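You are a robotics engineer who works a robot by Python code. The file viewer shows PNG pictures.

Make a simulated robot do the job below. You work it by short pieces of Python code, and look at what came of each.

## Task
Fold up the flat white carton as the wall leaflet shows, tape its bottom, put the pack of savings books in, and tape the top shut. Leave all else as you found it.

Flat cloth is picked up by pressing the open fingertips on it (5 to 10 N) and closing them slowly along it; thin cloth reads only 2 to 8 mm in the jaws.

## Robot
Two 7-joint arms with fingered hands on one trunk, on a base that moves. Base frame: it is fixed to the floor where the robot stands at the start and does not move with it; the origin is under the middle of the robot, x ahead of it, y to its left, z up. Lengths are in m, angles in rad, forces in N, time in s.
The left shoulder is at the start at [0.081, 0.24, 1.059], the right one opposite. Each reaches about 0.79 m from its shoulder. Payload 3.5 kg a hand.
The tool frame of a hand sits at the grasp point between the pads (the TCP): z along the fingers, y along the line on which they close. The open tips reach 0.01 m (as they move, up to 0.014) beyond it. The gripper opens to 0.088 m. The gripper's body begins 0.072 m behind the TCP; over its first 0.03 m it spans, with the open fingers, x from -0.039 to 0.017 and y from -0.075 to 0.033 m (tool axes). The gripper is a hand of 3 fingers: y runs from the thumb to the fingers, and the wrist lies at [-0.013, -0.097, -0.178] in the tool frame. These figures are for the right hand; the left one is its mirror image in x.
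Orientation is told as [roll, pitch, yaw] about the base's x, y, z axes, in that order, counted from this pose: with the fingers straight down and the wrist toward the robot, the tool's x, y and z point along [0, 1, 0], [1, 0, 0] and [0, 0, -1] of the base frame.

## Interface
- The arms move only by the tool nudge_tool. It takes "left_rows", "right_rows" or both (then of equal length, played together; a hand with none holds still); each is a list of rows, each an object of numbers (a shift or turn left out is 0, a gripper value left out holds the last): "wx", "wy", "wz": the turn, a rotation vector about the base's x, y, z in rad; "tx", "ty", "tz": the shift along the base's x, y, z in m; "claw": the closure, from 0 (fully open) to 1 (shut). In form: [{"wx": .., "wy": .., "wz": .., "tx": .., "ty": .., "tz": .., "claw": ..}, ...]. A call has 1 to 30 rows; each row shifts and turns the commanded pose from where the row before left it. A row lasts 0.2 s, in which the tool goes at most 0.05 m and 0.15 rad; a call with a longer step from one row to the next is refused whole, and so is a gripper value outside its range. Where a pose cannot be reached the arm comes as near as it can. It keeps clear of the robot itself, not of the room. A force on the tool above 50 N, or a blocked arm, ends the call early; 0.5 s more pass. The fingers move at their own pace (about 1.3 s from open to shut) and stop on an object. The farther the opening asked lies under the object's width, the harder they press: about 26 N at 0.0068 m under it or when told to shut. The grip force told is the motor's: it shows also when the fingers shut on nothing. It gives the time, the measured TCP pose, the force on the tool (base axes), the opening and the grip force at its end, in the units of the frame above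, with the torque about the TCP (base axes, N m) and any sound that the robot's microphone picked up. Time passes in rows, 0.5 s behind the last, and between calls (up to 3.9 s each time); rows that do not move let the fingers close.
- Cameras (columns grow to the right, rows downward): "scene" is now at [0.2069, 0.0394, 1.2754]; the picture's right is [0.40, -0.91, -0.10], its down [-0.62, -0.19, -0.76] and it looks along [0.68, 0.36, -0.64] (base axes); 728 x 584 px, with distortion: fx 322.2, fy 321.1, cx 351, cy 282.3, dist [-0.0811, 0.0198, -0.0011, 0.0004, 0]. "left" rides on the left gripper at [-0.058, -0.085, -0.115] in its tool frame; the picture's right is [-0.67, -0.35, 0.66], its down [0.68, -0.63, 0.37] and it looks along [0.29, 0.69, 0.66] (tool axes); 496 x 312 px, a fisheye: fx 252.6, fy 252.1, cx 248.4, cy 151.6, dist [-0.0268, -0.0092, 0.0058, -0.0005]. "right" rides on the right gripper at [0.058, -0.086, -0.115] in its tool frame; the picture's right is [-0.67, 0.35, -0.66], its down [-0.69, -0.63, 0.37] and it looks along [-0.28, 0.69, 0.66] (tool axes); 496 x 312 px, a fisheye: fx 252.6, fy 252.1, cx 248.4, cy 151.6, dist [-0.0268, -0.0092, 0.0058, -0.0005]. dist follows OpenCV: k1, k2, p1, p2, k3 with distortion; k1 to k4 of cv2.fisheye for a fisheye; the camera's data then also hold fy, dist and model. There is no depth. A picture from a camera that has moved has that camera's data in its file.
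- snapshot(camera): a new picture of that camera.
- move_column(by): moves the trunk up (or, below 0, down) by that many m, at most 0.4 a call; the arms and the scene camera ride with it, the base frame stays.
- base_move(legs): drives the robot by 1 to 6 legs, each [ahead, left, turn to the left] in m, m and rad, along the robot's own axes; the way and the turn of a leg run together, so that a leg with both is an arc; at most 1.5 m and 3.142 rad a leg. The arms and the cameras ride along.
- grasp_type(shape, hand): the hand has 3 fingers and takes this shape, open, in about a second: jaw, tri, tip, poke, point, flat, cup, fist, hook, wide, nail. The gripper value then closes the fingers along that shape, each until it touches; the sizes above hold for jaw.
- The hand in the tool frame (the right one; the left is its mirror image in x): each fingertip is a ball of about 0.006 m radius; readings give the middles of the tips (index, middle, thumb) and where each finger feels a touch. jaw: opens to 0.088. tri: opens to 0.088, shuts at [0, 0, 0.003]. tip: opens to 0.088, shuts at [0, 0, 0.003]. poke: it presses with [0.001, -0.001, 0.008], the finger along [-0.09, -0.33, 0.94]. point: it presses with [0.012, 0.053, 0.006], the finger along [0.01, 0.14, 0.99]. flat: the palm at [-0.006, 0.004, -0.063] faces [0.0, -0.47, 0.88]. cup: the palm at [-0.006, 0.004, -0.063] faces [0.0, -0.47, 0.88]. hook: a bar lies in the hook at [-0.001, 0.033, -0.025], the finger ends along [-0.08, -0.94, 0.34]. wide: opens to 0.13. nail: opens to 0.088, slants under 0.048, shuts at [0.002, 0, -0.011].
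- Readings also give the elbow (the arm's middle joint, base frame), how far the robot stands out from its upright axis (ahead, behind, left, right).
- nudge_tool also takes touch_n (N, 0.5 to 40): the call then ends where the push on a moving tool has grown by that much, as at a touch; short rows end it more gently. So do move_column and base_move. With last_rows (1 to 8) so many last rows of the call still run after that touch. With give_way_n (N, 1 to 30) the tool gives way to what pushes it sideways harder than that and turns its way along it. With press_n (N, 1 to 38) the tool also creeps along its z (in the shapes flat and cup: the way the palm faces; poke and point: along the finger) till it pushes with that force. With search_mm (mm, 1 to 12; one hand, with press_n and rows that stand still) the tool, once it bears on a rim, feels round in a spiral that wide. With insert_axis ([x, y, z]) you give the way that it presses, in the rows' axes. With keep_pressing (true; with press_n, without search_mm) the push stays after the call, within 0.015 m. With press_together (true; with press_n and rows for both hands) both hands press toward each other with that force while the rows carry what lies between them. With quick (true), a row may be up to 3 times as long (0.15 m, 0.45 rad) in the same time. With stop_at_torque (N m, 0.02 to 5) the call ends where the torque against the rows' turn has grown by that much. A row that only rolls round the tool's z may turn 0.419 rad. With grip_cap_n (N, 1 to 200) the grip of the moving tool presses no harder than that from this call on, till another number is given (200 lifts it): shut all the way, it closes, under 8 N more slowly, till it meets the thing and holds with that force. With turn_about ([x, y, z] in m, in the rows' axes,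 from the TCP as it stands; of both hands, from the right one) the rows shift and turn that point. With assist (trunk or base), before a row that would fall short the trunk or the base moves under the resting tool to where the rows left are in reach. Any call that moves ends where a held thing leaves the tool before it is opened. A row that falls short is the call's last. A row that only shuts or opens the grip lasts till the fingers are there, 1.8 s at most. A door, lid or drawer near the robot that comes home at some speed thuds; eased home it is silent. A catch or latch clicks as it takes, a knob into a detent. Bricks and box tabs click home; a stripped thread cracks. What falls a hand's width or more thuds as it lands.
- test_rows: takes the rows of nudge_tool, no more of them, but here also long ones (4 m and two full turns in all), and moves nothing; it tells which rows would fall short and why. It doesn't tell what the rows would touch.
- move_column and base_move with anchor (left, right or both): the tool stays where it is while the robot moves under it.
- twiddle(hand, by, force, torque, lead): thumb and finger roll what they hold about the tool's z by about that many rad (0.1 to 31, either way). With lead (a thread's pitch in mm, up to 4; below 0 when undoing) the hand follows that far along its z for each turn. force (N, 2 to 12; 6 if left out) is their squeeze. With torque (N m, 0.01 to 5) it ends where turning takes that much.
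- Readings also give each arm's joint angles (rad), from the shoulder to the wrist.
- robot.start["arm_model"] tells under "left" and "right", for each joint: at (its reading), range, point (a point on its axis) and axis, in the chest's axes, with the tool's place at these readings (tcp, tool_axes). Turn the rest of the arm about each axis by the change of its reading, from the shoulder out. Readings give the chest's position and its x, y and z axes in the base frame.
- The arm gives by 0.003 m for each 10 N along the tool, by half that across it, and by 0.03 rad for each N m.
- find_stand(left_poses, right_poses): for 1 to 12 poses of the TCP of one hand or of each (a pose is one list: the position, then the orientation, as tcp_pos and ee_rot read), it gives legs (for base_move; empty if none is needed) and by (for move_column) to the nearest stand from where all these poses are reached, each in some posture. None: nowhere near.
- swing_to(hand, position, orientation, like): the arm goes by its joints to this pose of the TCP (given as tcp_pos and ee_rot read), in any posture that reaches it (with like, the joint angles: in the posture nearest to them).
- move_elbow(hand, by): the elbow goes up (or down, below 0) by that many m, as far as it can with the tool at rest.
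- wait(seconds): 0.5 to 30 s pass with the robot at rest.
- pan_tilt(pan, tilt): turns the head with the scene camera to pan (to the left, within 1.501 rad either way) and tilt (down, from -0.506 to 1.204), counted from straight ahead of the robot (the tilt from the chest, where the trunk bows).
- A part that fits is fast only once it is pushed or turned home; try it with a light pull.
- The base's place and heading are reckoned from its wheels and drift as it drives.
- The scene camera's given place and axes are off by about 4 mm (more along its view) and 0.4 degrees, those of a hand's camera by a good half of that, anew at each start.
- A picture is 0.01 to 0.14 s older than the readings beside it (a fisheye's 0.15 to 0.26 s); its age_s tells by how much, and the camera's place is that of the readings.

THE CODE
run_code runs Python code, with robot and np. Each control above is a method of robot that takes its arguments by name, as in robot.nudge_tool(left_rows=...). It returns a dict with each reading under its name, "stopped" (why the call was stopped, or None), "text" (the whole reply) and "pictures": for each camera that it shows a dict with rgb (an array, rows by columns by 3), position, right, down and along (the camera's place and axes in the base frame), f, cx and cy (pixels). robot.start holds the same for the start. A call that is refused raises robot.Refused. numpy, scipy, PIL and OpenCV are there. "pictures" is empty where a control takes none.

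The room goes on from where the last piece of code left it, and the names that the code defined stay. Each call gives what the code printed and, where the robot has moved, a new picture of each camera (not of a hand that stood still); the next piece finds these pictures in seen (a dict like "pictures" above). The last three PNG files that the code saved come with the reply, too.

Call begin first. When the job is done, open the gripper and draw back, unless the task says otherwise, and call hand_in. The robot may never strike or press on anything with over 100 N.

Request:
begin()

```text
The code runs in /workdir/runs/start0.
t: 0.0
left_tcp_pos: [0.4084, 0.3851, 1.0822]
left_ee_rot: [-0.001, 0.001, 0.0]
left_force: [0.6, 0.1, -0.1]
left_moment: [0.0, 0.01, 0.01]
left_width: 0.0873
left_grip_force: 0.0
left_shape: jaw
left_fingertips: [[-0.0055, 0.0491, 0.0015], [0.0092, 0.0503, 0.0025], [-0.0004, -0.0497, 0.0014]]
left_joint angles: [-0.023, 1.681, 0.958, 2.101, 2.269, -1.911, 1.232]
left_elbow: [0.1108, 0.5364, 1.1082]
right_tcp_pos: [0.4921, -0.0568, 1.104]
right_ee_rot: [-0.002, 0.002, 0.0]
right_force: [0.5, 0.0, -0.2]
right_moment: [0.02, -0.04, 0.02]
right_width: 0.0875
right_grip_force: 0.1
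right_shape: jaw
right_fingertips: [[0.0047, 0.0481, 0.0022], [-0.0082, 0.0502, 0.0029], [0.0001, -0.0501, 0.0013]]
right_joint angles: [2.361, 1.025, -1.424, 1.923, -2.128, 1.798, -2.278]
right_elbow: [0.321, -0.3478, 1.2625]
trunk travel left (down, up): [-0.15, 0.305]
robot x, y, heading: [-0.0002, -0.0033, 0.001]
stands out: [0.555, 0.234, 0.606, 0.406]
chest position: [0.0457, 0.0015, 1.0668]
chest axes: [[0.9696, -0.0003, -0.2449], [0.0, 1.0, -0.0012], [0.2449, 0.0011, 0.9696]]
head pan, tilt: [0.422, 0.469]
at 0 s; pictures: scene, right, left
```

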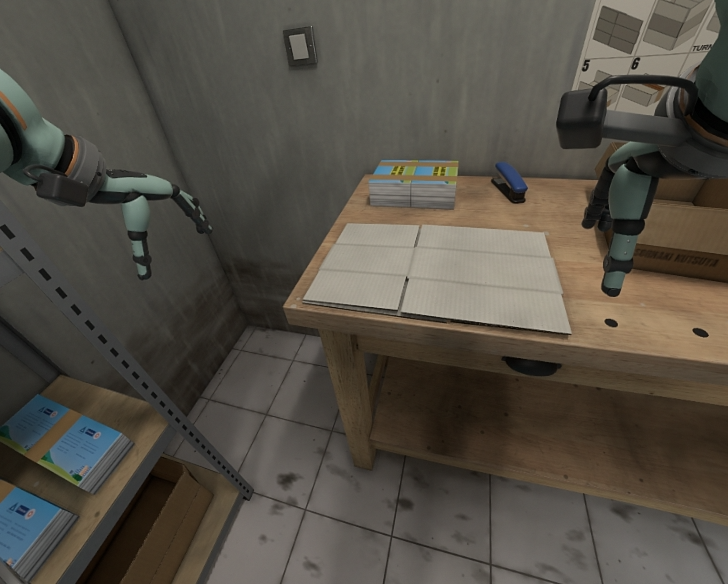

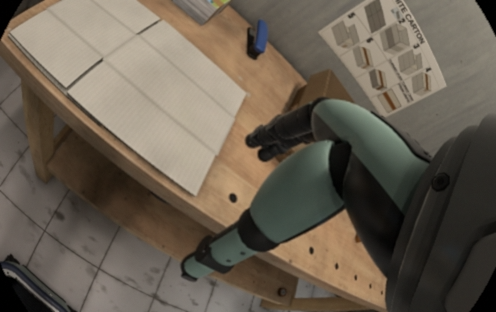

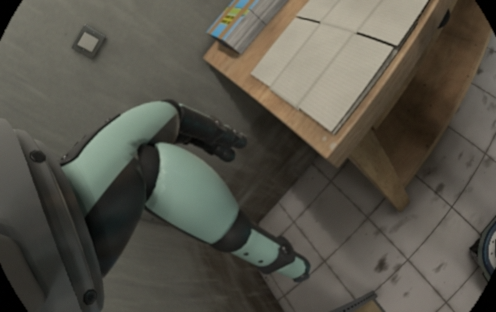

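```python
import numpy as np, cv2, json
from PIL import Image
print(robot.start.keys())
print(json.dumps(robot.start['arm_model'],default=lambda x: np.array(x).tolist())[:4000])
p=robot.start['pictures']['scene']; print({k:v for k,v in p.items() if k!='rgb'})
print([m for m in dir(robot) if not m.startswith('_')])
r=robot.pan_tilt(pan=-0.35,tilt=0.2)
print(r['text'])
```

```text
dict_keys(['stopped', 'text', 't', 'left_tcp_pos', 'left_ee_rot', 'left_force', 'left_moment', 'left_width', 'left_grip_force', 'left_shape', 'left_fingertips', 'left_joint angles', 'left_elbow', 'right_tcp_pos', 'right_ee_rot', 'right_force', 'right_moment', 'right_width', 'right_grip_force', 'right_shape', 'right_fingertips', 'right_joint angles', 'right_elbow', 'trunk travel left (down, up)', 'robot x, y, heading', 'stands out', 'chest position', 'chest axes', 'head pan, tilt', 'pictures', 'arm_model'])
{"left": {"at": [-0.02234, 1.68093, 0.95888, 2.10155, 2.26963, -1.91079, 1.23168], "range": [[-1.15192, 2.96706], [-0.40143, 2.56563], [-2.56563, 2.56563], [0.03491, 2.51327], [-2.86234, 2.86234], [-2.86234, 2.86234], [-3.00197, 3.00197]], "point": [[0.0363, 0.1718, 0.0008], [0.0358, 0.2392, 0.0009], [0.0354, 0.3289, 0.0109], [0.0514, 0.5359, 0.0575], [0.1067, 0.5065, 0.1302], [0.206, 0.3942, 0.2539], [0.2489, 0.3943, 0.2195]], "axis": [[0.0012, -0.955, -0.2966], [0.9998, 0.0069, -0.0181], [0.0049, -0.9938, -0.111], [0.8076, 0.0694, -0.5856], [-0.511, 0.578, -0.6363], [-0.9006, -0.2887, -0.325], [-0.7805, -0.0017, 0.6252]], "slides": [false, false, false, false, false, false, false], "tcp": [0.3438, 0.3818, 0.1055], "tool_axes": [[-0.0011, 1.0, 0.0013], [0.969, 0.0007, 0.2471], [0.2471, 0.0015, -0.969]]}, "right": {"at": [2.36161, 1.02416, -1.42489, 1.92283, -2.12773, 1.79734, -2.27731], "range":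 [[-1.15192, 2.96706], [-0.40143, 2.56563], [-2.56563, 2.56563], [0.03491, 2.51327], [-2.86234, 2.86234], [-2.86234, 2.86234], [-3.00197, 3.00197]], "point": [[0.0364, -0.1743, 0.0004], [0.0503, -0.2316, 0.0329], [0.0977, -0.2746, 0.0967], [0.2186, -0.3497, 0.2548], [0.2504, -0.2637, 0.2829], [0.2803, -0.072, 0.2951], [0.3232, -0.072, 0.2607]], "axis": [[-0.0007, -0.9557, 0.2944], [0.7131, -0.2069, -0.6698], [0.5247, -0.4763, 0.7056], [-0.7732, 0.0804, 0.6291], [0.1536, 0.9861, 0.0628], [-0.0217, 0.5632, -0.8261], [0.7805, 0.0011, -0.6252]], "slides": [false, false, false, false, false, false, false], "tcp": [0.4181, -0.0591, 0.1468], "tool_axes": [[-0.0003, 1.0, 0.0013], [0.969, 0.0, 0.247], [0.247, 0.0013, -0.969]]}}
{'position': array([0.2069, 0.0394, 1.2754]), 'right': array([ 0.397 , -0.9125, -0.0992]), 'down': array([-0.6183, -0.186 , -0.7636]), 'along': array([ 0.6783,  0.3645, -0.638 ]), 'f': 322.2, 'cx': 351.0, 'cy': 282.3, 'fy': 321.1, 'dist': array([-0.0811,  0.0198, -0.0011,  0.0004,  0.    ]), 'model': 'radial', 'age_s': 0.048}
['Refused', 'start']
t: 1.5
left_tcp_pos: [0.408, 0.3854, 1.0824]
left_ee_rot: [-0.003, 0.001, 0.0]
left_force: [-0.2, 0.6, -0.8]
left_moment: [0.02, 0.0, -0.02]
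left_width: 0.0873
left_grip_force: 0.2
left_shape: jaw
left_fingertips: [[-0.0055, 0.0491, 0.0015], [0.0092, 0.0503, 0.0025], [-0.0004, -0.0497, 0.0014]]
left_joint angles: [-0.023, 1.679, 0.96, 2.101, 2.272, -1.913, 1.232]
left_elbow: [0.1111, 0.5359, 1.1073]
right_tcp_pos: [0.4921, -0.0565, 1.1043]
right_ee_rot: [-0.002, 0.002, 0.0]
right_force: [0.1, 0.5, 0.3]
right_moment: [-0.02, 0.0, 0.0]
right_width: 0.0875
right_grip_force: 0.1
right_shape: jaw
right_fingertips: [[0.0047, 0.0481, 0.0022], [-0.0082, 0.0502, 0.0029], [0.0001, -0.0501, 0.0013]]
right_joint angles: [2.363, 1.023, -1.426, 1.92, -2.126, 1.799, -2.279]
right_elbow: [0.321, -0.3478, 1.2625]
trunk travel left (down, up): [-0.15, 0.305]
robot x, y, heading: [-0.0002, -0.0033, 0.001]
stands out: [0.555, 0.234, 0.606, 0.405]
chest position: [0.0457, 0.0014, 1.0668]
chest axes: [[0.9695, -0.0003, -0.2449], [0.0, 1.0, -0.0012], [0.2449, 0.0011, 0.9695]]
head pan, tilt: [-0.351, 0.201]
at 2 s; pictures: scene
```

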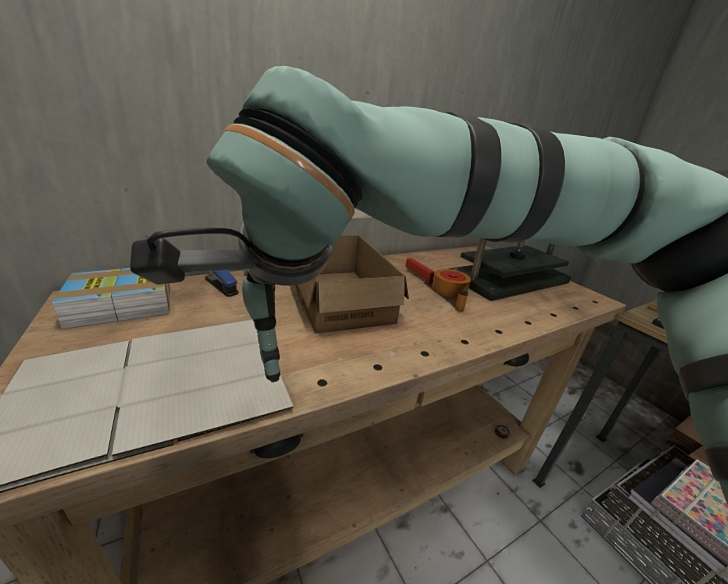

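```python
from scipy.spatial.transform import Rotation as Rot
R0=np.array([[0,1,0],[1,0,0],[0,0,-1.]]).T
def rpy2R(e): return Rot.from_euler('xyz',e).as_matrix()@R0
def R2rpy(R): return Rot.from_matrix(R@R0.T).as_euler('xyz')
S={'last':r}
def upd(r):
    if 'left_tcp_pos' in r: S['last']=r
    return r
def pose(h):
    r=S['last']; return np.array(r[h+'_tcp_pos']), rpy2R(r[h+'_ee_rot'])
def brief(r=None,hands=('left','right')):
    r=r or S['last']
    print('t',r['t'],'stopped:',r['stopped'])
    for h in hands:
        print(' ',h,'p',np.round(r[h+'_tcp_pos'],4).tolist(),'rpy',np.round(r[h+'_ee_rot'],3).tolist(),'F',r[h+'_force'],'M',r[h+'_moment'],'w',r[h+'_width'],'g',r[h+'_grip_force'],r[h+'_shape'])
    known=('t:','left_tcp','left_ee','left_force','left_moment','left_width','left_grip','left_shape','left_fingertips','left_joint','left_elbow','right_tcp','right_ee','right_force','right_moment','right_width','right_grip','right_shape','right_fingertips','right_joint','right_elbow','trunk travel','robot x','stands out','chest ','head pan','at ')
    for l in r['text'].split('\n'):
        if not l.startswith(known): print('  >>',l)
def ray(pic,u,v):
    K=np.array([[pic['f'],0,pic['cx']],[0,pic.get('fy',pic['f']),pic['cy']],[0,0,1]])
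    pt=np.array([[[u,v]]],float)
    d=np.array(pic['dist'],float)
    if pic['model']=='radial':
        n=cv2.undistortPointsIter(pt,K,d,None,None,(cv2.TERM_CRITERIA_COUNT|cv2.TERM_CRITERIA_EPS,100,1e-9))[0,0]
    else:
        n=cv2.fisheye.undistortPoints(pt,K,d[:4])[0,0]
    w=n[0]*np.array(pic['right'])+n[1]*np.array(pic['down'])+np.array(pic['along'])
    return np.array(pic['position']), w/np.linalg.norm(w)
def onz(pic,u,v,z):
    o,w=ray(pic,u,v); return o+w*(z-o[2])/w[2]
def onplane(pic,u,v,p0,n):
    o,w=ray(pic,u,v); n=np.array(n,float); return o+w*((np.array(p0)-o)@n)/(w@n)
def proj(pic,P):
    P=np.atleast_2d(np.array(P,float))-np.array(pic['position'])
    C=np.stack([P@np.array(pic['right']),P@np.array(pic['down']),P@np.array(pic['along'])],1)
    K=np.array([[pic['f'],0,pic['cx']],[0,pic.get('fy',pic['f']),pic['cy']],[0,0,1]])
    d=np.array(pic['dist'],float)
    if pic['model']=='radial':
        return cv2.projectPoints(C,np.zeros(3),np.zeros(3),K,d)[0][:,0]
    r=np.hypot(C[:,0],C[:,1]); th=np.arctan2(r,C[:,2]); td=th*(1+d[0]*th**2+d[1]*th**4+d[2]*th**6+d[3]*th**8)
    s=td/np.maximum(r,1e-9)
    return np.stack([K[0,0]*C[:,0]*s+K[0,2],K[1,1]*C[:,1]*s+K[1,2]],1)
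def tri(obs):
    A=np.zeros((3,3));b=np.zeros(3);L=[]
    for pic,u,v in obs:
        o,w=ray(pic,u,v);M=np.eye(3)-np.outer(w,w);A+=M;b+=M@o;L.append((o,M))
    X=np.linalg.solve(A,b)
    return X,[round(float(np.linalg.norm(M@(X-o))),4) for o,M in L]
def crop(pic,x0,y0,x1,y1,s=4,name='crop.png',grid=True):
    im=pic['rgb'] if isinstance(pic,dict) else pic
    c=cv2.resize(np.ascontiguousarray(im[y0:y1,x0:x1]),None,fx=s,fy=s,interpolation=cv2.INTER_CUBIC)
    if grid:
        st=10 if (x1-x0)<=160 else 20 if (x1-x0)<=400 else 50
        for x in range((x0//st+1)*st,x1,st):
            X=int((x-x0+.5)*s); cv2.line(c,(X,0),(X,8),(255,255,0),1); cv2.putText(c,str(x),(X-12,20),0,0.38,(255,255,0),1)
        for y in range((y0//st+1)*st,y1,st):
            Y=int((y-y0+.5)*s); cv2.line(c,(0,Y),(8,Y),(255,255,0),1); cv2.putText(c,str(y),(10,Y+4),0,0.38,(255,255,0),1)
    Image.fromarray(c).save(name)
def snap(c):
    r=robot.snapshot(camera=c); return r['pictures'][c]
def mkrows(p0,Ra,p1,Rb,step=0.04,rstep=0.12,n=None,claw=None):
    d=np.array(p1,float)-p0; w=Rot.from_matrix(Rb@Ra.T).as_rotvec()
    if n is None: n=max(1,int(np.ceil(max(np.linalg.norm(d)/step,np.linalg.norm(w)/rstep))))
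    rows=[dict(tx=d[0]/n,ty=d[1]/n,tz=d[2]/n,wx=w[0]/n,wy=w[1]/n,wz=w[2]/n) for i in range(n)]
    rows=[{k:float(v) for k,v in x.items()} for x in rows]
    if claw is not None:
        for x in rows: x['claw']=float(claw)
    return rows
def nudge(**kw): return upd(robot.nudge_tool(**kw))
def go(h,p=None,R=None,step=0.04,rstep=0.12,claw=None,quiet=False,**kw):
    p0,Ra=pose(h)
    rows=mkrows(p0,Ra,p0 if p is None else p,Ra if R is None else R,step,rstep,claw=claw)
    for i in range(0,len(rows),30):
        r=nudge(**{h+'_rows':rows[i:i+30]},**kw)
        if r['stopped']: break
    if not quiet: brief(r,(h,))
    return r
def test(h,p=None,R=None):
    p0,Ra=pose(h)
    rows=mkrows(p0,Ra,p0 if p is None else p,Ra if R is None else R,0.05,0.15)
    if len(rows)>30: rows=mkrows(p0,Ra,p0 if p is None else p,Ra if R is None else R,n=30)
    print(robot.test_rows(**{h+'_rows':rows})['text'])
test('right',[0.35,-0.42,1.08])
go('right',[0.35,-0.42,1.08])
upd(robot.pan_tilt(pan=-0.1,tilt=0.2))
```

```text
right hand would fall short: row 7, 8 (row 7: joint 7 at its end (1 is at the shoulder); short by 0.006 m and 0.0 rad; another posture of the arm reaches the last pose; with assist the robot looks for a place from which the rows are in reach)
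right fingertips at the last pose, as now bent (base frame): [[0.397, -0.416, 1.08], [0.398, -0.43, 1.079], [0.298, -0.421, 1.081]]
t 4.2 stopped: None
  right p [0.3701, -0.372, 1.0822] rpy [0.0, 0.002, 0.0] F [0.7, -0.6, -1.1] M [0.02, 0.0, -0.01] w 0.0876 g 0.0 jaw
  >> right hand out of reach, approached as far as the arm can: row 9 (row 9: joint 7 at its end (1 is at the shoulder); short by 0.015 m and 0.0 rad)
  >> right joints allow a turn about the tool's z of: [0.873, 0.0]
at 5 s; pictures: scene, right
```

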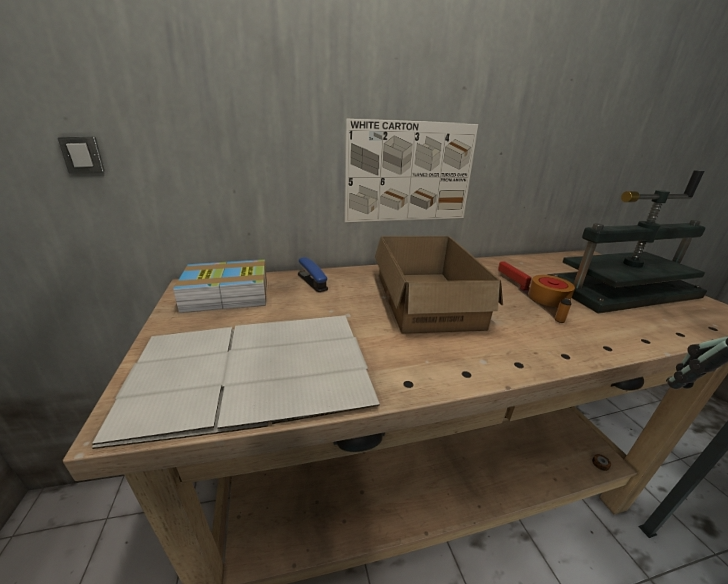

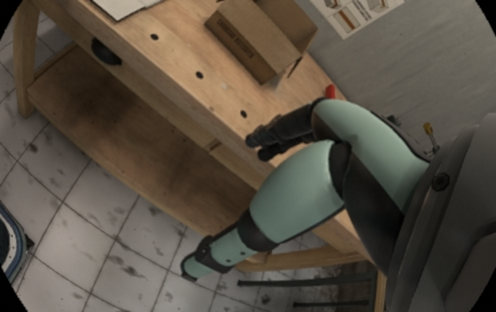

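```python
A=seen['scene']; print({k:v for k,v in A.items() if k!='rgb'})
crop(A,335,110,490,230,7,'a.png',grid=False)
crop(A,480,230,620,340,7,'b.png')
crop(A,80,240,400,460,3,'c.png')
```

```text
{'position': array([ 0.2207, -0.0094,  1.2979]), 'right': array([-0.0977, -0.9949,  0.0247]), 'down': array([-0.4317,  0.0201, -0.9018]), 'along': array([ 0.8967, -0.0988, -0.4314]), 'f': 322.2, 'cx': 351.0, 'cy': 282.3, 'fy': 321.1, 'dist': array([-0.0811,  0.0198, -0.0011,  0.0004,  0.    ]), 'model': 'radial', 'age_s': 0.032}
at 5 s; pictures: a.png, b.png, c.png
```

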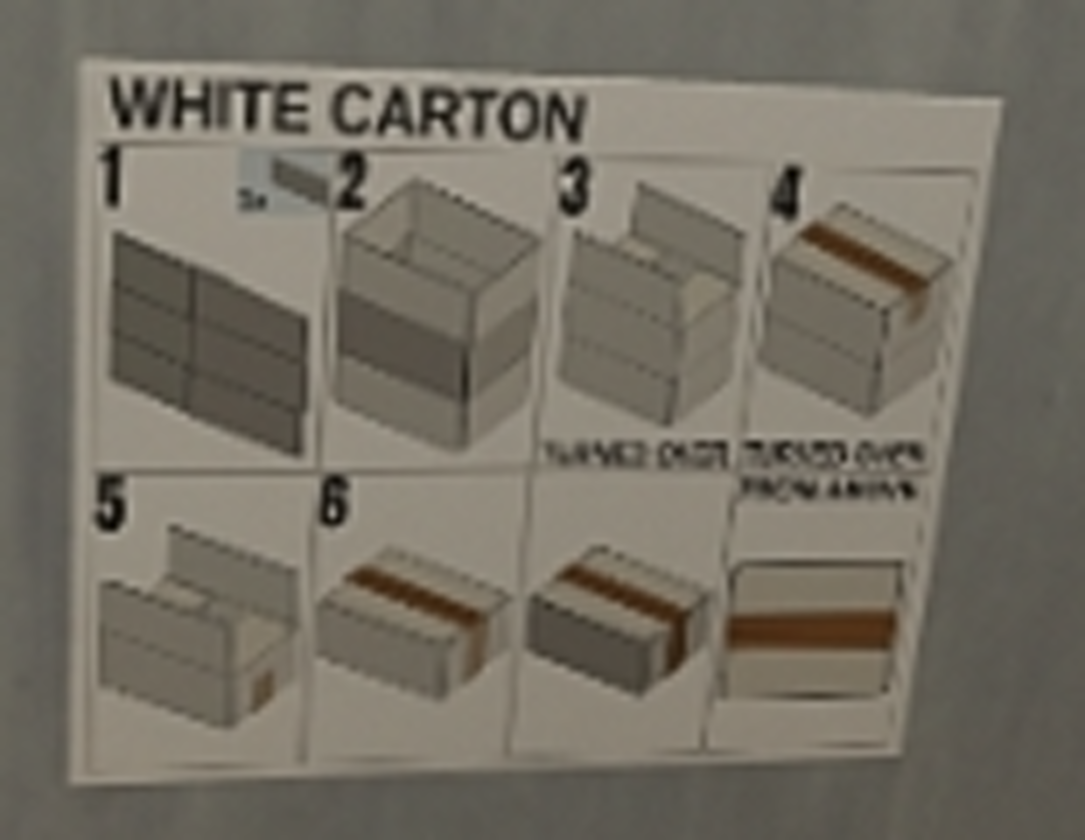

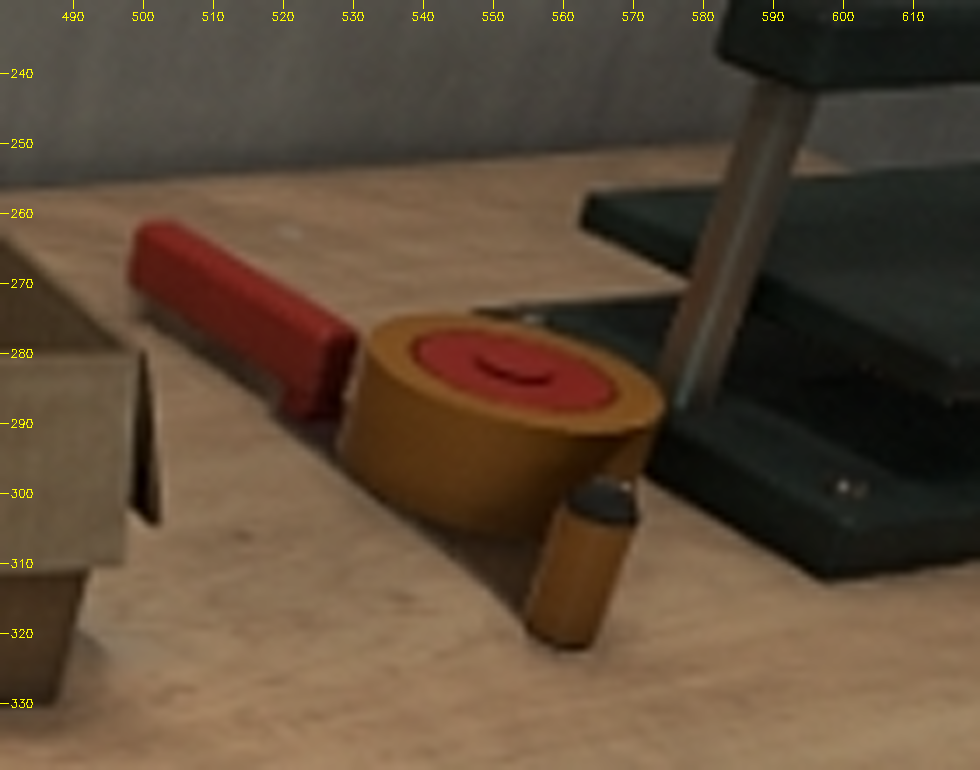

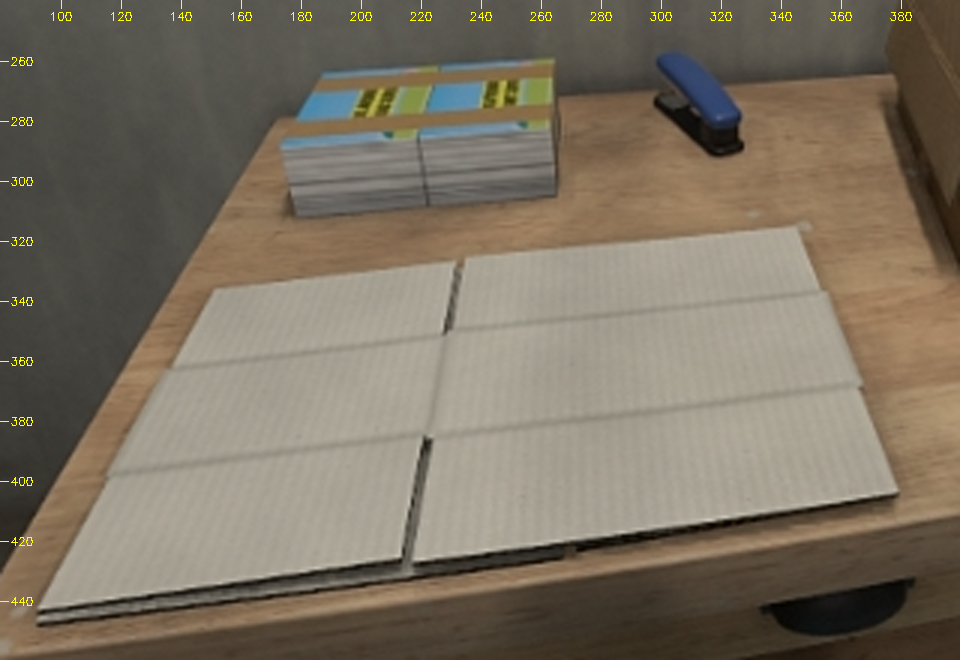

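```python
P0=robot.start['pictures']
crop(P0['right'],0,0,280,220,4,'a.png')
crop(P0['left'],190,0,470,220,4,'b.png')
crop(P0['scene'],280,150,600,360,3,'c.png')
```

```text
at 5 s; pictures: a.png, b.png, c.png
```

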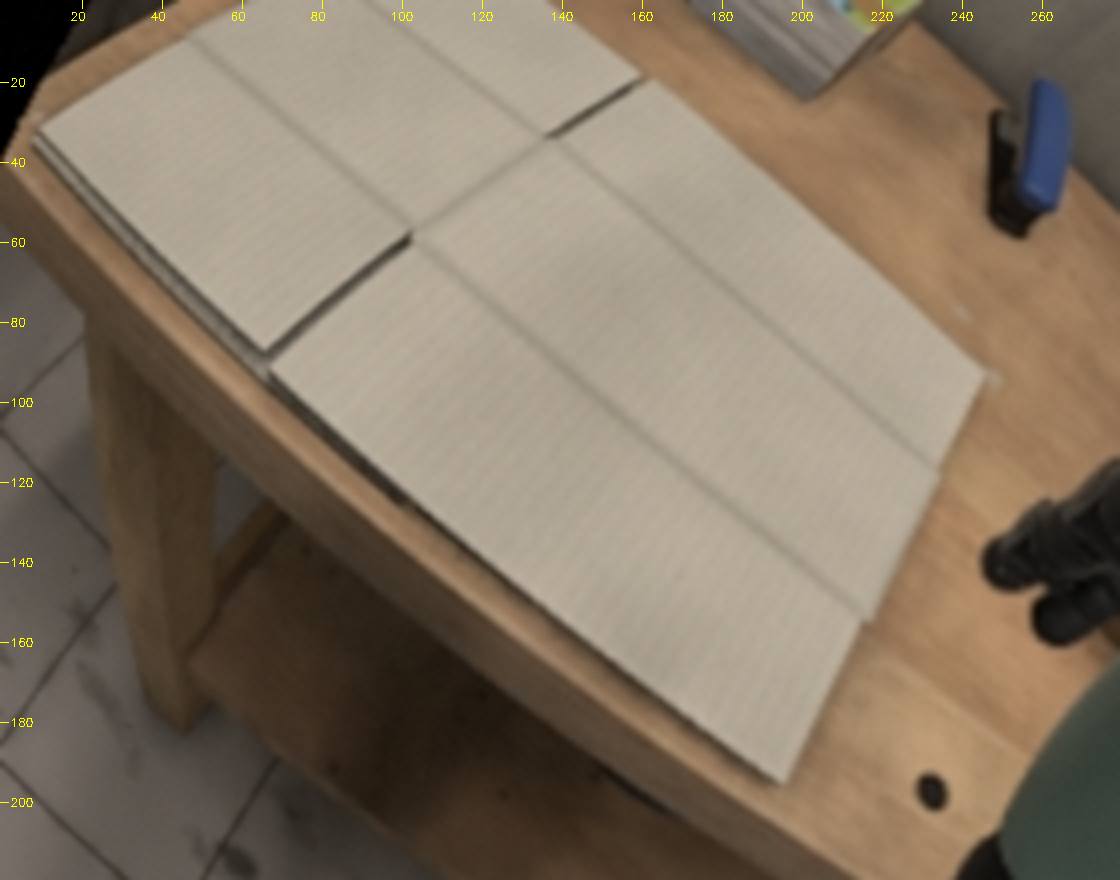

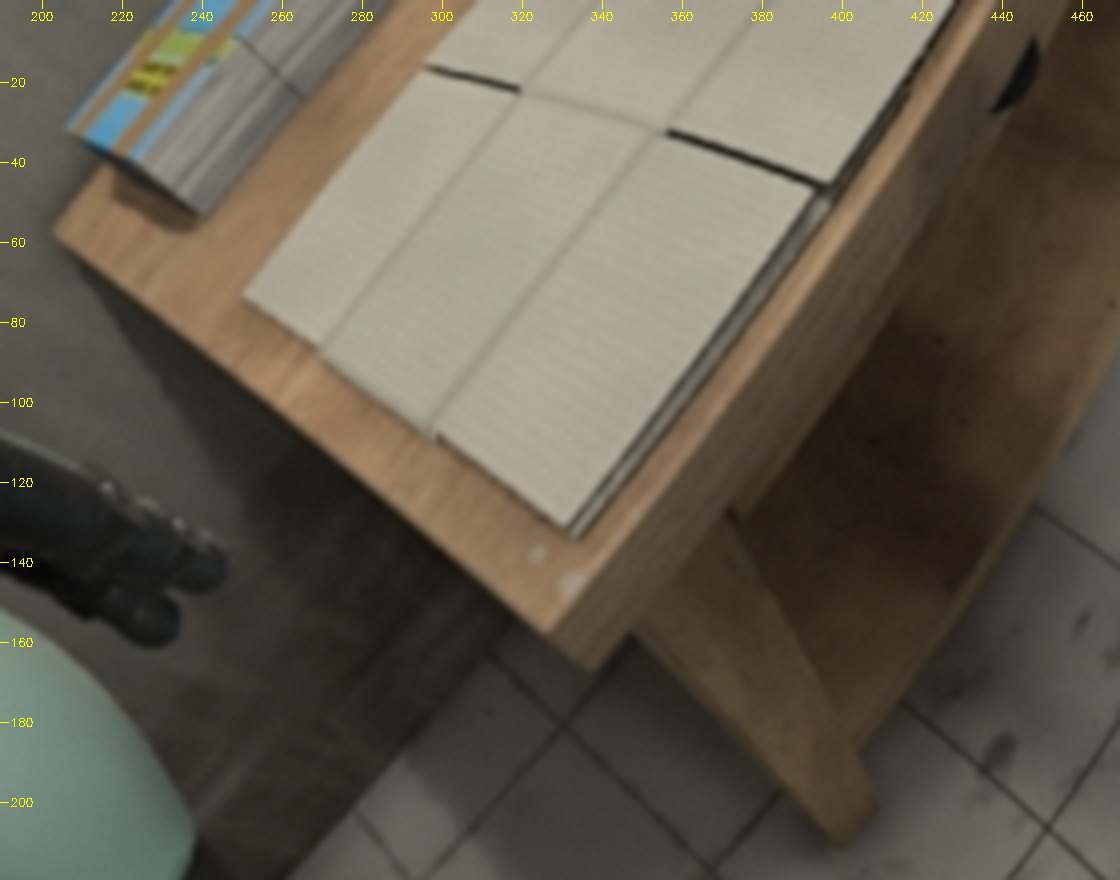

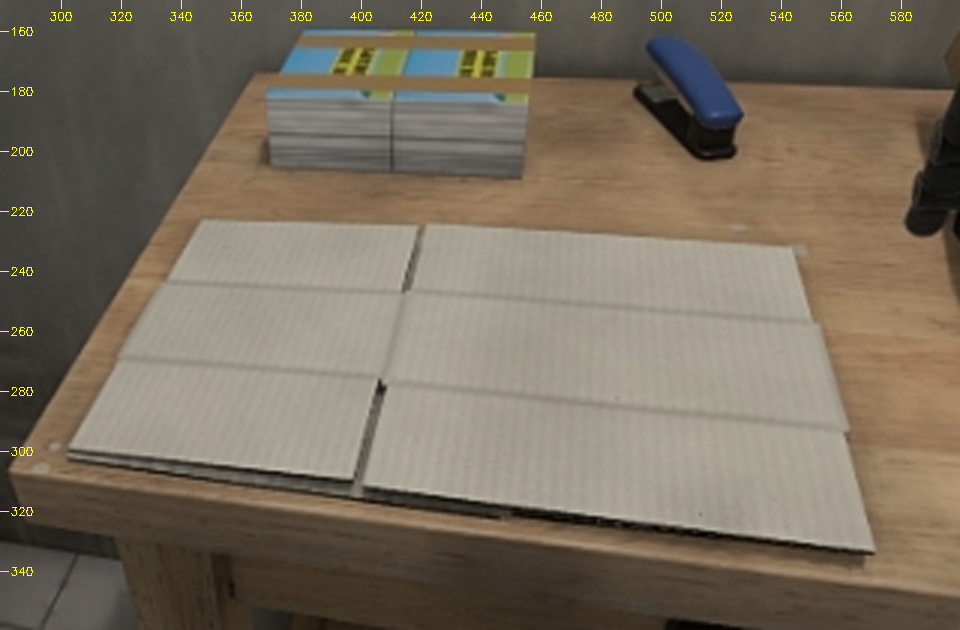

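```python
s0,r0,l0=P0['scene'],P0['right'],P0['left']
pts={
'NL':[(s0,302.5,299.5),(r0,9.5,31.5),(l0,331,131),(A,92.5,442)],
'NR':[(s0,570.5,333),(r0,196,195),(A,379,404)],
'FR':[(s0,543.5,232),(r0,246,92),(A,345.5,315)],
'FL':[(s0,347,223),(l0,250,73),(A,151,336)],
'slotN':[(s0,406.5,276),(r0,102,58),(l0,356,32.5),(A,222,385)],
'slotF':[(s0,415,247),(r0,136,33.5),(l0,320,22),(A,228.5,351)],
'slotFend':[(s0,420,224.5),(r0,161,19),(l0,296,16),(A,233,326)],
'tabNL':[(s0,283.5,305),(l0,326,158),(A,63,461)],
'tabFL':[(s0,365,174),(l0,202.5,57),(A,172,279)],
'bookNLbot':[(s0,370,205),(l0,240,53),(A,178.5,312)],
'bookNRbot':[(s0,454,209),(r0,202,25),(A,265,304.5)],
'bookNLtop':[(s0,368.5,182.5),(l0,223,40),(A,173.5,289)],
'bookFLtop':[(s0,381,159.5),(l0,206,32),(A,187,264)],
'hole':[(s0,611,323),(r0,232.5,197),(A,408,384)],
}
for k,o in pts.items():
    X,e=tri(o); print(k,np.round(X,4),e)
```

```text
NL [0.5462 0.325  0.8932] [0.0022, 0.0029, 0.0013, 0.0021]
NR [ 0.5978 -0.101   0.8936] [0.0022, 0.0035, 0.0017]
FR [ 0.8685 -0.0663  0.9014] [0.0025, 0.0059, 0.0036]
FL [0.8216 0.3594 0.8897] [0.0007, 0.0023, 0.0015]
slotN [0.6491 0.1633 0.902 ] [0.0012, 0.0034, 0.0011, 0.0031]
slotF [0.7466 0.1749 0.9013] [0.0028, 0.0046, 0.003, 0.0035]
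slotFend [0.8327 0.1847 0.9026] [0.0012, 0.0032, 0.0017, 0.0027]
tabNL [0.5292 0.3586 0.8792] [0.0022, 0.0006, 0.0017]
tabFL [1.1393 0.4393 0.8819] [0.0008, 0.003, 0.0026]
bookNLbot [0.9318 0.3417 0.886 ] [0.0016, 0.0044, 0.0028]
bookNRbot [0.9134 0.1236 0.9097] [0.0017, 0.0027, 0.0012]
bookNLtop [0.9381 0.3439 0.9462] [0.0017, 0.0037, 0.0022]
bookFLtop [1.0853 0.3619 0.9513] [0.0002, 0.0016, 0.0018]
hole [ 0.6545 -0.1663  0.878 ] [0.0031, 0.0047, 0.0015]
at 5 s; pictures: none, as the robot has not moved
```

```python
pics={}
for nm,pa,ti in [('L',1.35,0.6),('R',-1.3,0.7),('D',0,1.15)]:
    r=upd(robot.pan_tilt(pan=pa,tilt=ti)); pics[nm]=snap('scene'); Image.fromarray(pics[nm]['rgb']).save(nm+'.png')
```

```text
at 12 s; pictures: scene, L.png, R.png, D.png
```

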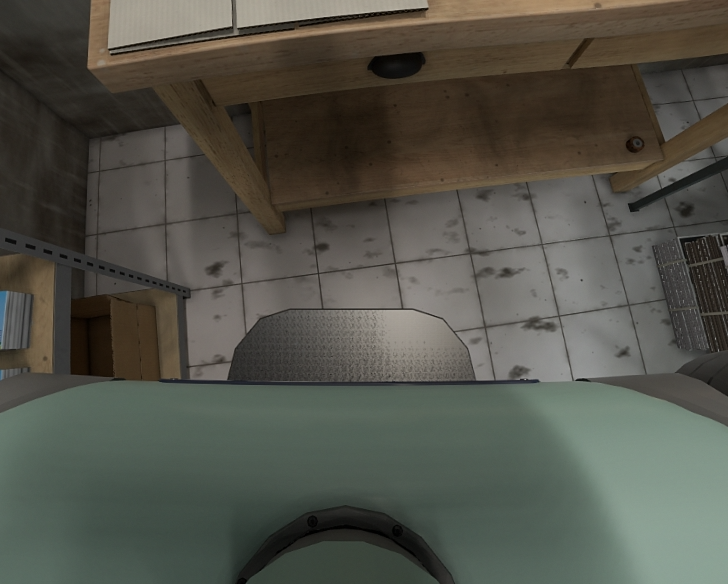

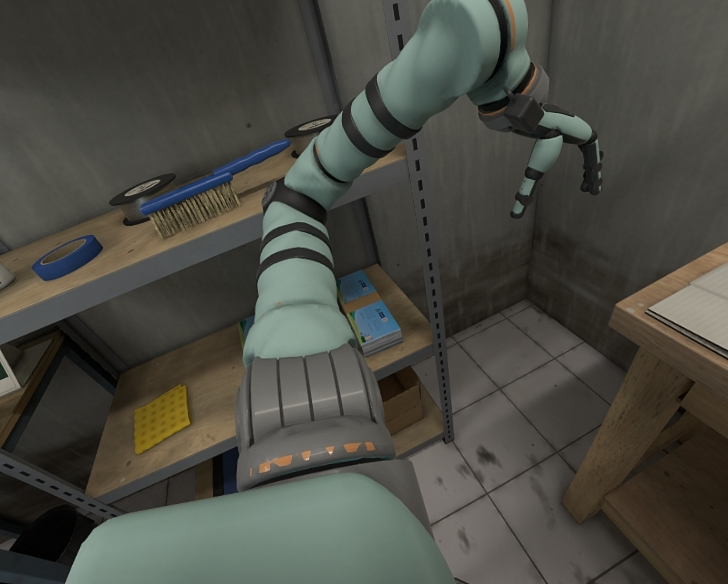

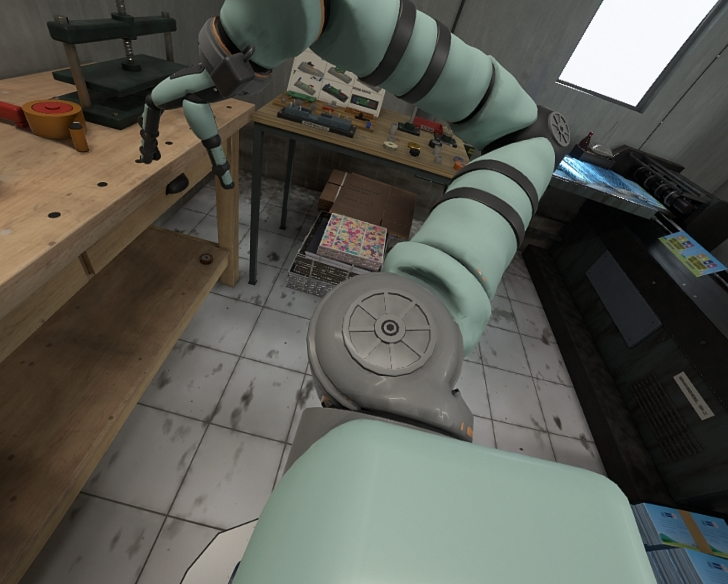

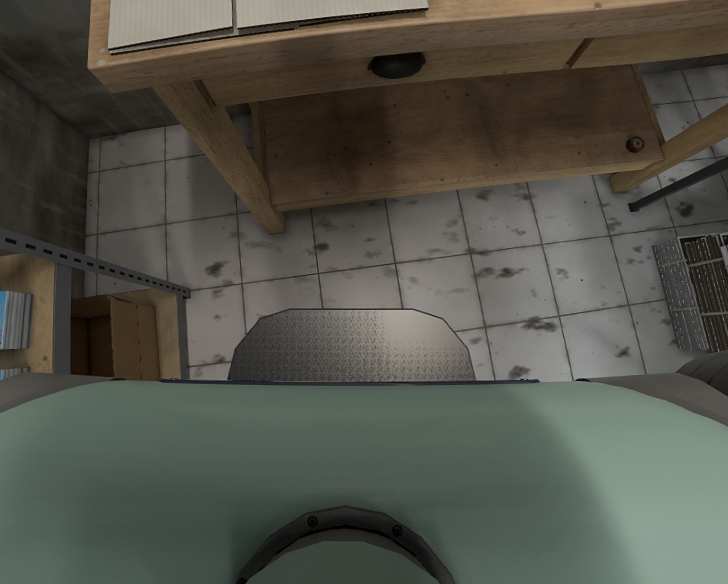

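```python
D=pics['D']; Lp=pics['L']
print('post foot',onz(D,189,297,0),onz(Lp,449,440,0))
print('leg foot',onz(D,280,235,0),onz(D,622,192,0), 'corner',onz(D,90,139,0))
for k,(u,v) in dict(roller=(562,322),rollc=(552,282),hend=(502,263),boxNL=(403,334),boxNR=(488,330),tNR=(600,312)).items():
    print(k,onz(A,u,v,0.885),onz(A,u,v,0.935))
AM=robot.start['arm_model']
def rotm(a,t):
    a=np.asarray(a,float); a=a/np.linalg.norm(a); K=np.array([[0,-a[2],a[1]],[a[2],0,-a[0]],[-a[1],a[0],0]])
    return np.eye(3)+np.sin(t)*K+(1-np.cos(t))*K@K
AMn={h:{k:np.array(v,float) for k,v in AM[h].items()} for h in AM}
def fk_c(h,q):
    m=AMn[h]; R=np.eye(3); t=np.zeros(3); P=[];Ax=[]
    for i in range(7):
        p=R@m['point'][i]+t; a=R@m['axis'][i]; P.append(p);Ax.append(a)
        Ri=rotm(a,q[i]-m['at'][i]); R=Ri@R; t=Ri@(t-p)+p
    return R@m['tcp']+t, R@m['tool_axes'].T, np.array(P), np.array(Ax)
def chest(r=None):
    r=r or S['last']; return np.array(r['chest position']), np.array(r['chest axes']).T
def fk(h,q,ch=None):
    c,C=ch or chest(); p,R,P,Ax=fk_c(h,q); return c+C@p, C@R, c+P@C.T, Ax@C.T
for h in ('left','right'):
    p,R,P,Ax=fk(h,S['last'][h+'_joint angles']); print(h,p,R2rpy(R),S['last'][h+'_tcp_pos']); print(np.round(P,3))
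```

```text
post foot [0.3256068 0.6362374 0.       ] [0.34742985 0.64540858 0.        ]
leg foot [0.57772936 0.28478571 0.        ] [ 0.78275776 -1.17019438  0.        ] corner [1.03901119 1.17491762 0.        ]
roller [ 0.82385558 -0.60893859  0.885     ] [ 0.75081664 -0.53633765  0.935     ]
rollc [ 1.05044235 -0.74375463  0.885     ] [ 0.94996495 -0.65482818  0.935     ]
hend [ 1.21292017 -0.65962732  0.885     ] [ 1.09276757 -0.58088824  0.935     ]
boxNL [ 0.80481978 -0.19436005  0.885     ] [ 0.73408597 -0.17196237  0.935     ]
boxNR [ 0.80562983 -0.39898297  0.885     ] [ 0.73479793 -0.35180654  0.935     ]
tNR [ 0.86190021 -0.75461092  0.885     ] [ 0.78425427 -0.66436983  0.935     ]
left [0.40498445 0.38144614 1.08442026] [ 0.00037003 -0.00073389  0.00041521] [0.408, 0.3836, 1.0815]
[[0.08  0.171 1.059]
 [0.08  0.239 1.059]
 [0.082 0.328 1.069]
 [0.109 0.535 1.111]
 [0.181 0.506 1.167]
 [0.308 0.394 1.262]
 [0.341 0.394 1.218]]
right [ 0.36445644 -0.37268085  1.08393474] [ 0.00053666 -0.00102939  0.00051699] [0.3696, -0.3717, 1.0823]
[[ 0.08  -0.175  1.058]
 [ 0.104 -0.235  1.075]
 [ 0.071 -0.315  1.102]
 [ 0.018 -0.504  1.183]
 [ 0.103 -0.481  1.22 ]
 [ 0.267 -0.386  1.262]
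 [ 0.301 -0.386  1.218]]
at 12 s; pictures: none, as the robot has not moved
```

```python
r=upd(robot.base_move(legs=[[0,-0.35,0]])); brief(r); print(r['robot x, y, heading'])
r=upd(robot.move_column(by=0.28)); brief(r); print(r['trunk travel left (down, up)'],r['chest position'],r['chest axes'],r['stands out'])
r=upd(robot.base_move(legs=[[0,0,0.125]])); brief(r); print(r['robot x, y, heading'])
upd(robot.pan_tilt(pan=0,tilt=0.7))
```

```text
t 14.4 stopped: None
  left p [0.4116, 0.0358, 1.0813] rpy [-0.003, 0.002, -0.004] F [-0.4, 0.0, -0.8] M [0.01, -0.02, -0.01] w 0.0873 g 0.1 jaw
  right p [0.3667, -0.7187, 1.0832] rpy [-0.004, 0.002, -0.005] F [0.1, -0.4, -0.5] M [0.05, 0.02, 0.0] w 0.0876 g 0.0 jaw
[0.003, -0.3464, -0.004]
t 18.3 stopped: None
  left p [0.4109, 0.0351, 1.3616] rpy [-0.002, -0.001, -0.007] F [0.4, -0.3, -0.6] M [-0.02, -0.02, 0.03] w 0.0873 g 0.1 jaw
  right p [0.3665, -0.721, 1.3621] rpy [0.001, 0.0, -0.006] F [0.0, -0.7, -0.3] M [-0.01, -0.01, 0.04] w 0.0876 g 0.0 jaw
[-0.43, 0.024] [-0.0281, -0.3476, 1.358] [[1.0, -0.0056, -0.0029], [0.0056, 1.0, 0.0], [0.0029, -0.0001, 1.0]] [0.473, 0.23, 0.568, 0.589]
t 19.5 stopped: None
  left p [0.3612, 0.0797, 1.3618] rpy [-0.001, -0.001, 0.118] F [0.5, 0.2, 0.0] M [0.01, -0.01, 0.01] w 0.0873 g 0.0 jaw
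  right p [0.4093, -0.6747, 1.3622] rpy [0.0, 0.001, 0.117] F [1.0, 0.5, 0.8] M [0.01, -0.04, -0.01] w 0.0876 g 0.1 jaw
[0.0005, -0.3466, 0.115]
at 21 s; pictures: scene, right, left
```

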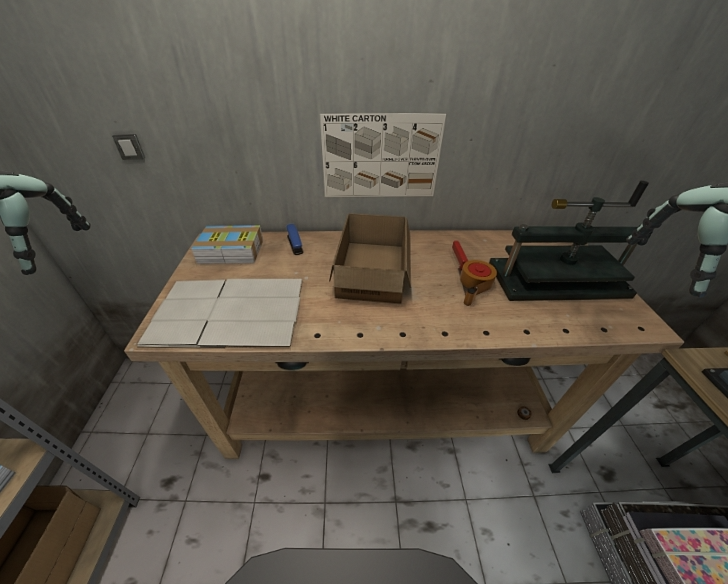

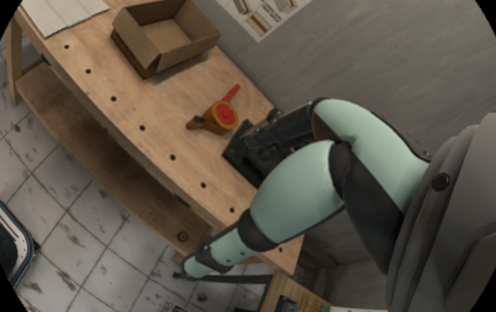

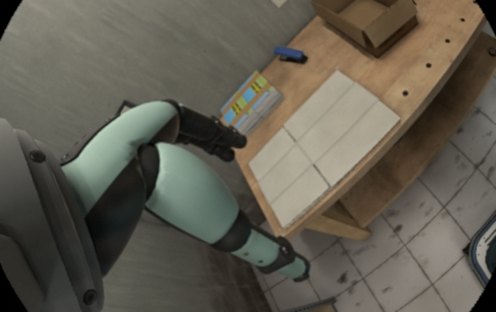

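```python
B=seen['scene']
r=upd(robot.base_move(legs=[[0.28,-0.1,0]])); brief(r); print(r['robot x, y, heading'],r['stands out'])
upd(robot.pan_tilt(pan=0,tilt=0.65))
C=snap('scene'); print({k:v for k,v in C.items() if k!='rgb'})
```

```text
t 23.5 stopped: None
  left p [0.661, 0.0105, 1.3616] rpy [0.0, 0.002, 0.112] F [0.1, 0.6, 1.2] M [0.0, 0.02, -0.02] w 0.0873 g 0.0 jaw
  right p [0.7057, -0.7433, 1.3614] rpy [0.003, 0.002, 0.115] F [-0.1, -0.7, 0.1] M [0.0, 0.05, 0.02] w 0.0876 g 0.1 jaw
[0.3008, -0.4152, 0.114] [0.475, 0.265, 0.567, 0.59]
{'position': array([ 0.3737, -0.4059,  1.5811]), 'right': array([ 1.134e-01, -9.935e-01,  1.000e-04]), 'down': array([-0.6028, -0.0689, -0.7949]), 'along': array([ 0.7898,  0.0901, -0.6067]), 'f': 322.2, 'cx': 351.0, 'cy': 282.3, 'fy': 321.1, 'dist': array([-0.0811,  0.0198, -0.0011,  0.0004,  0.    ]), 'model': 'radial', 'age_s': 0.026}
at 25 s; pictures: scene, right, left
```

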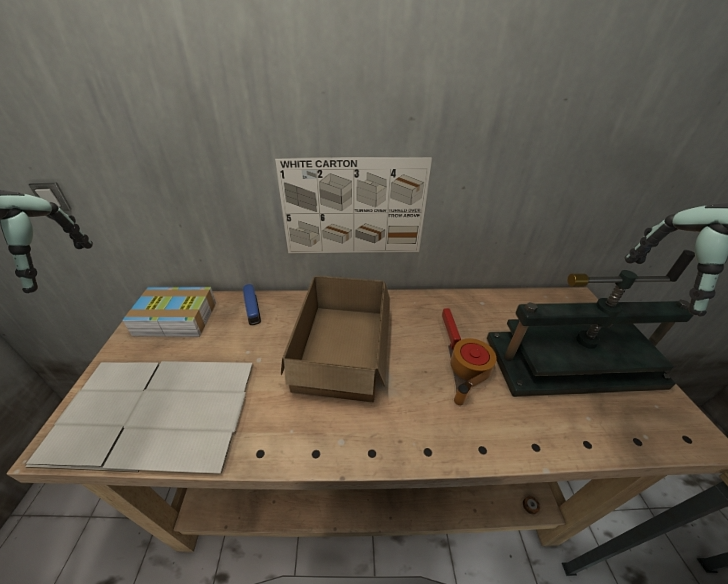

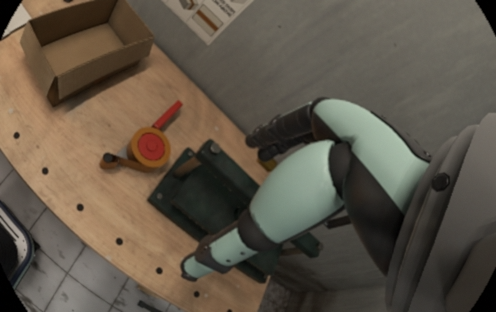

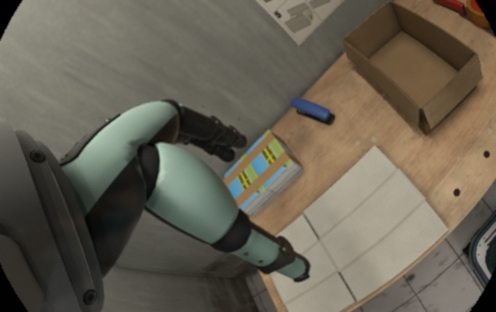

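```python
crop(C,270,150,440,260,7,'a.png',grid=False)
crop(C,420,295,520,415,8,'b.png')
crop(seen['right'],85,85,205,195,8,'c.png')
Cr=seen['right']; Cl=seen['left']
```

```text
at 25 s; pictures: a.png, b.png, c.png
```

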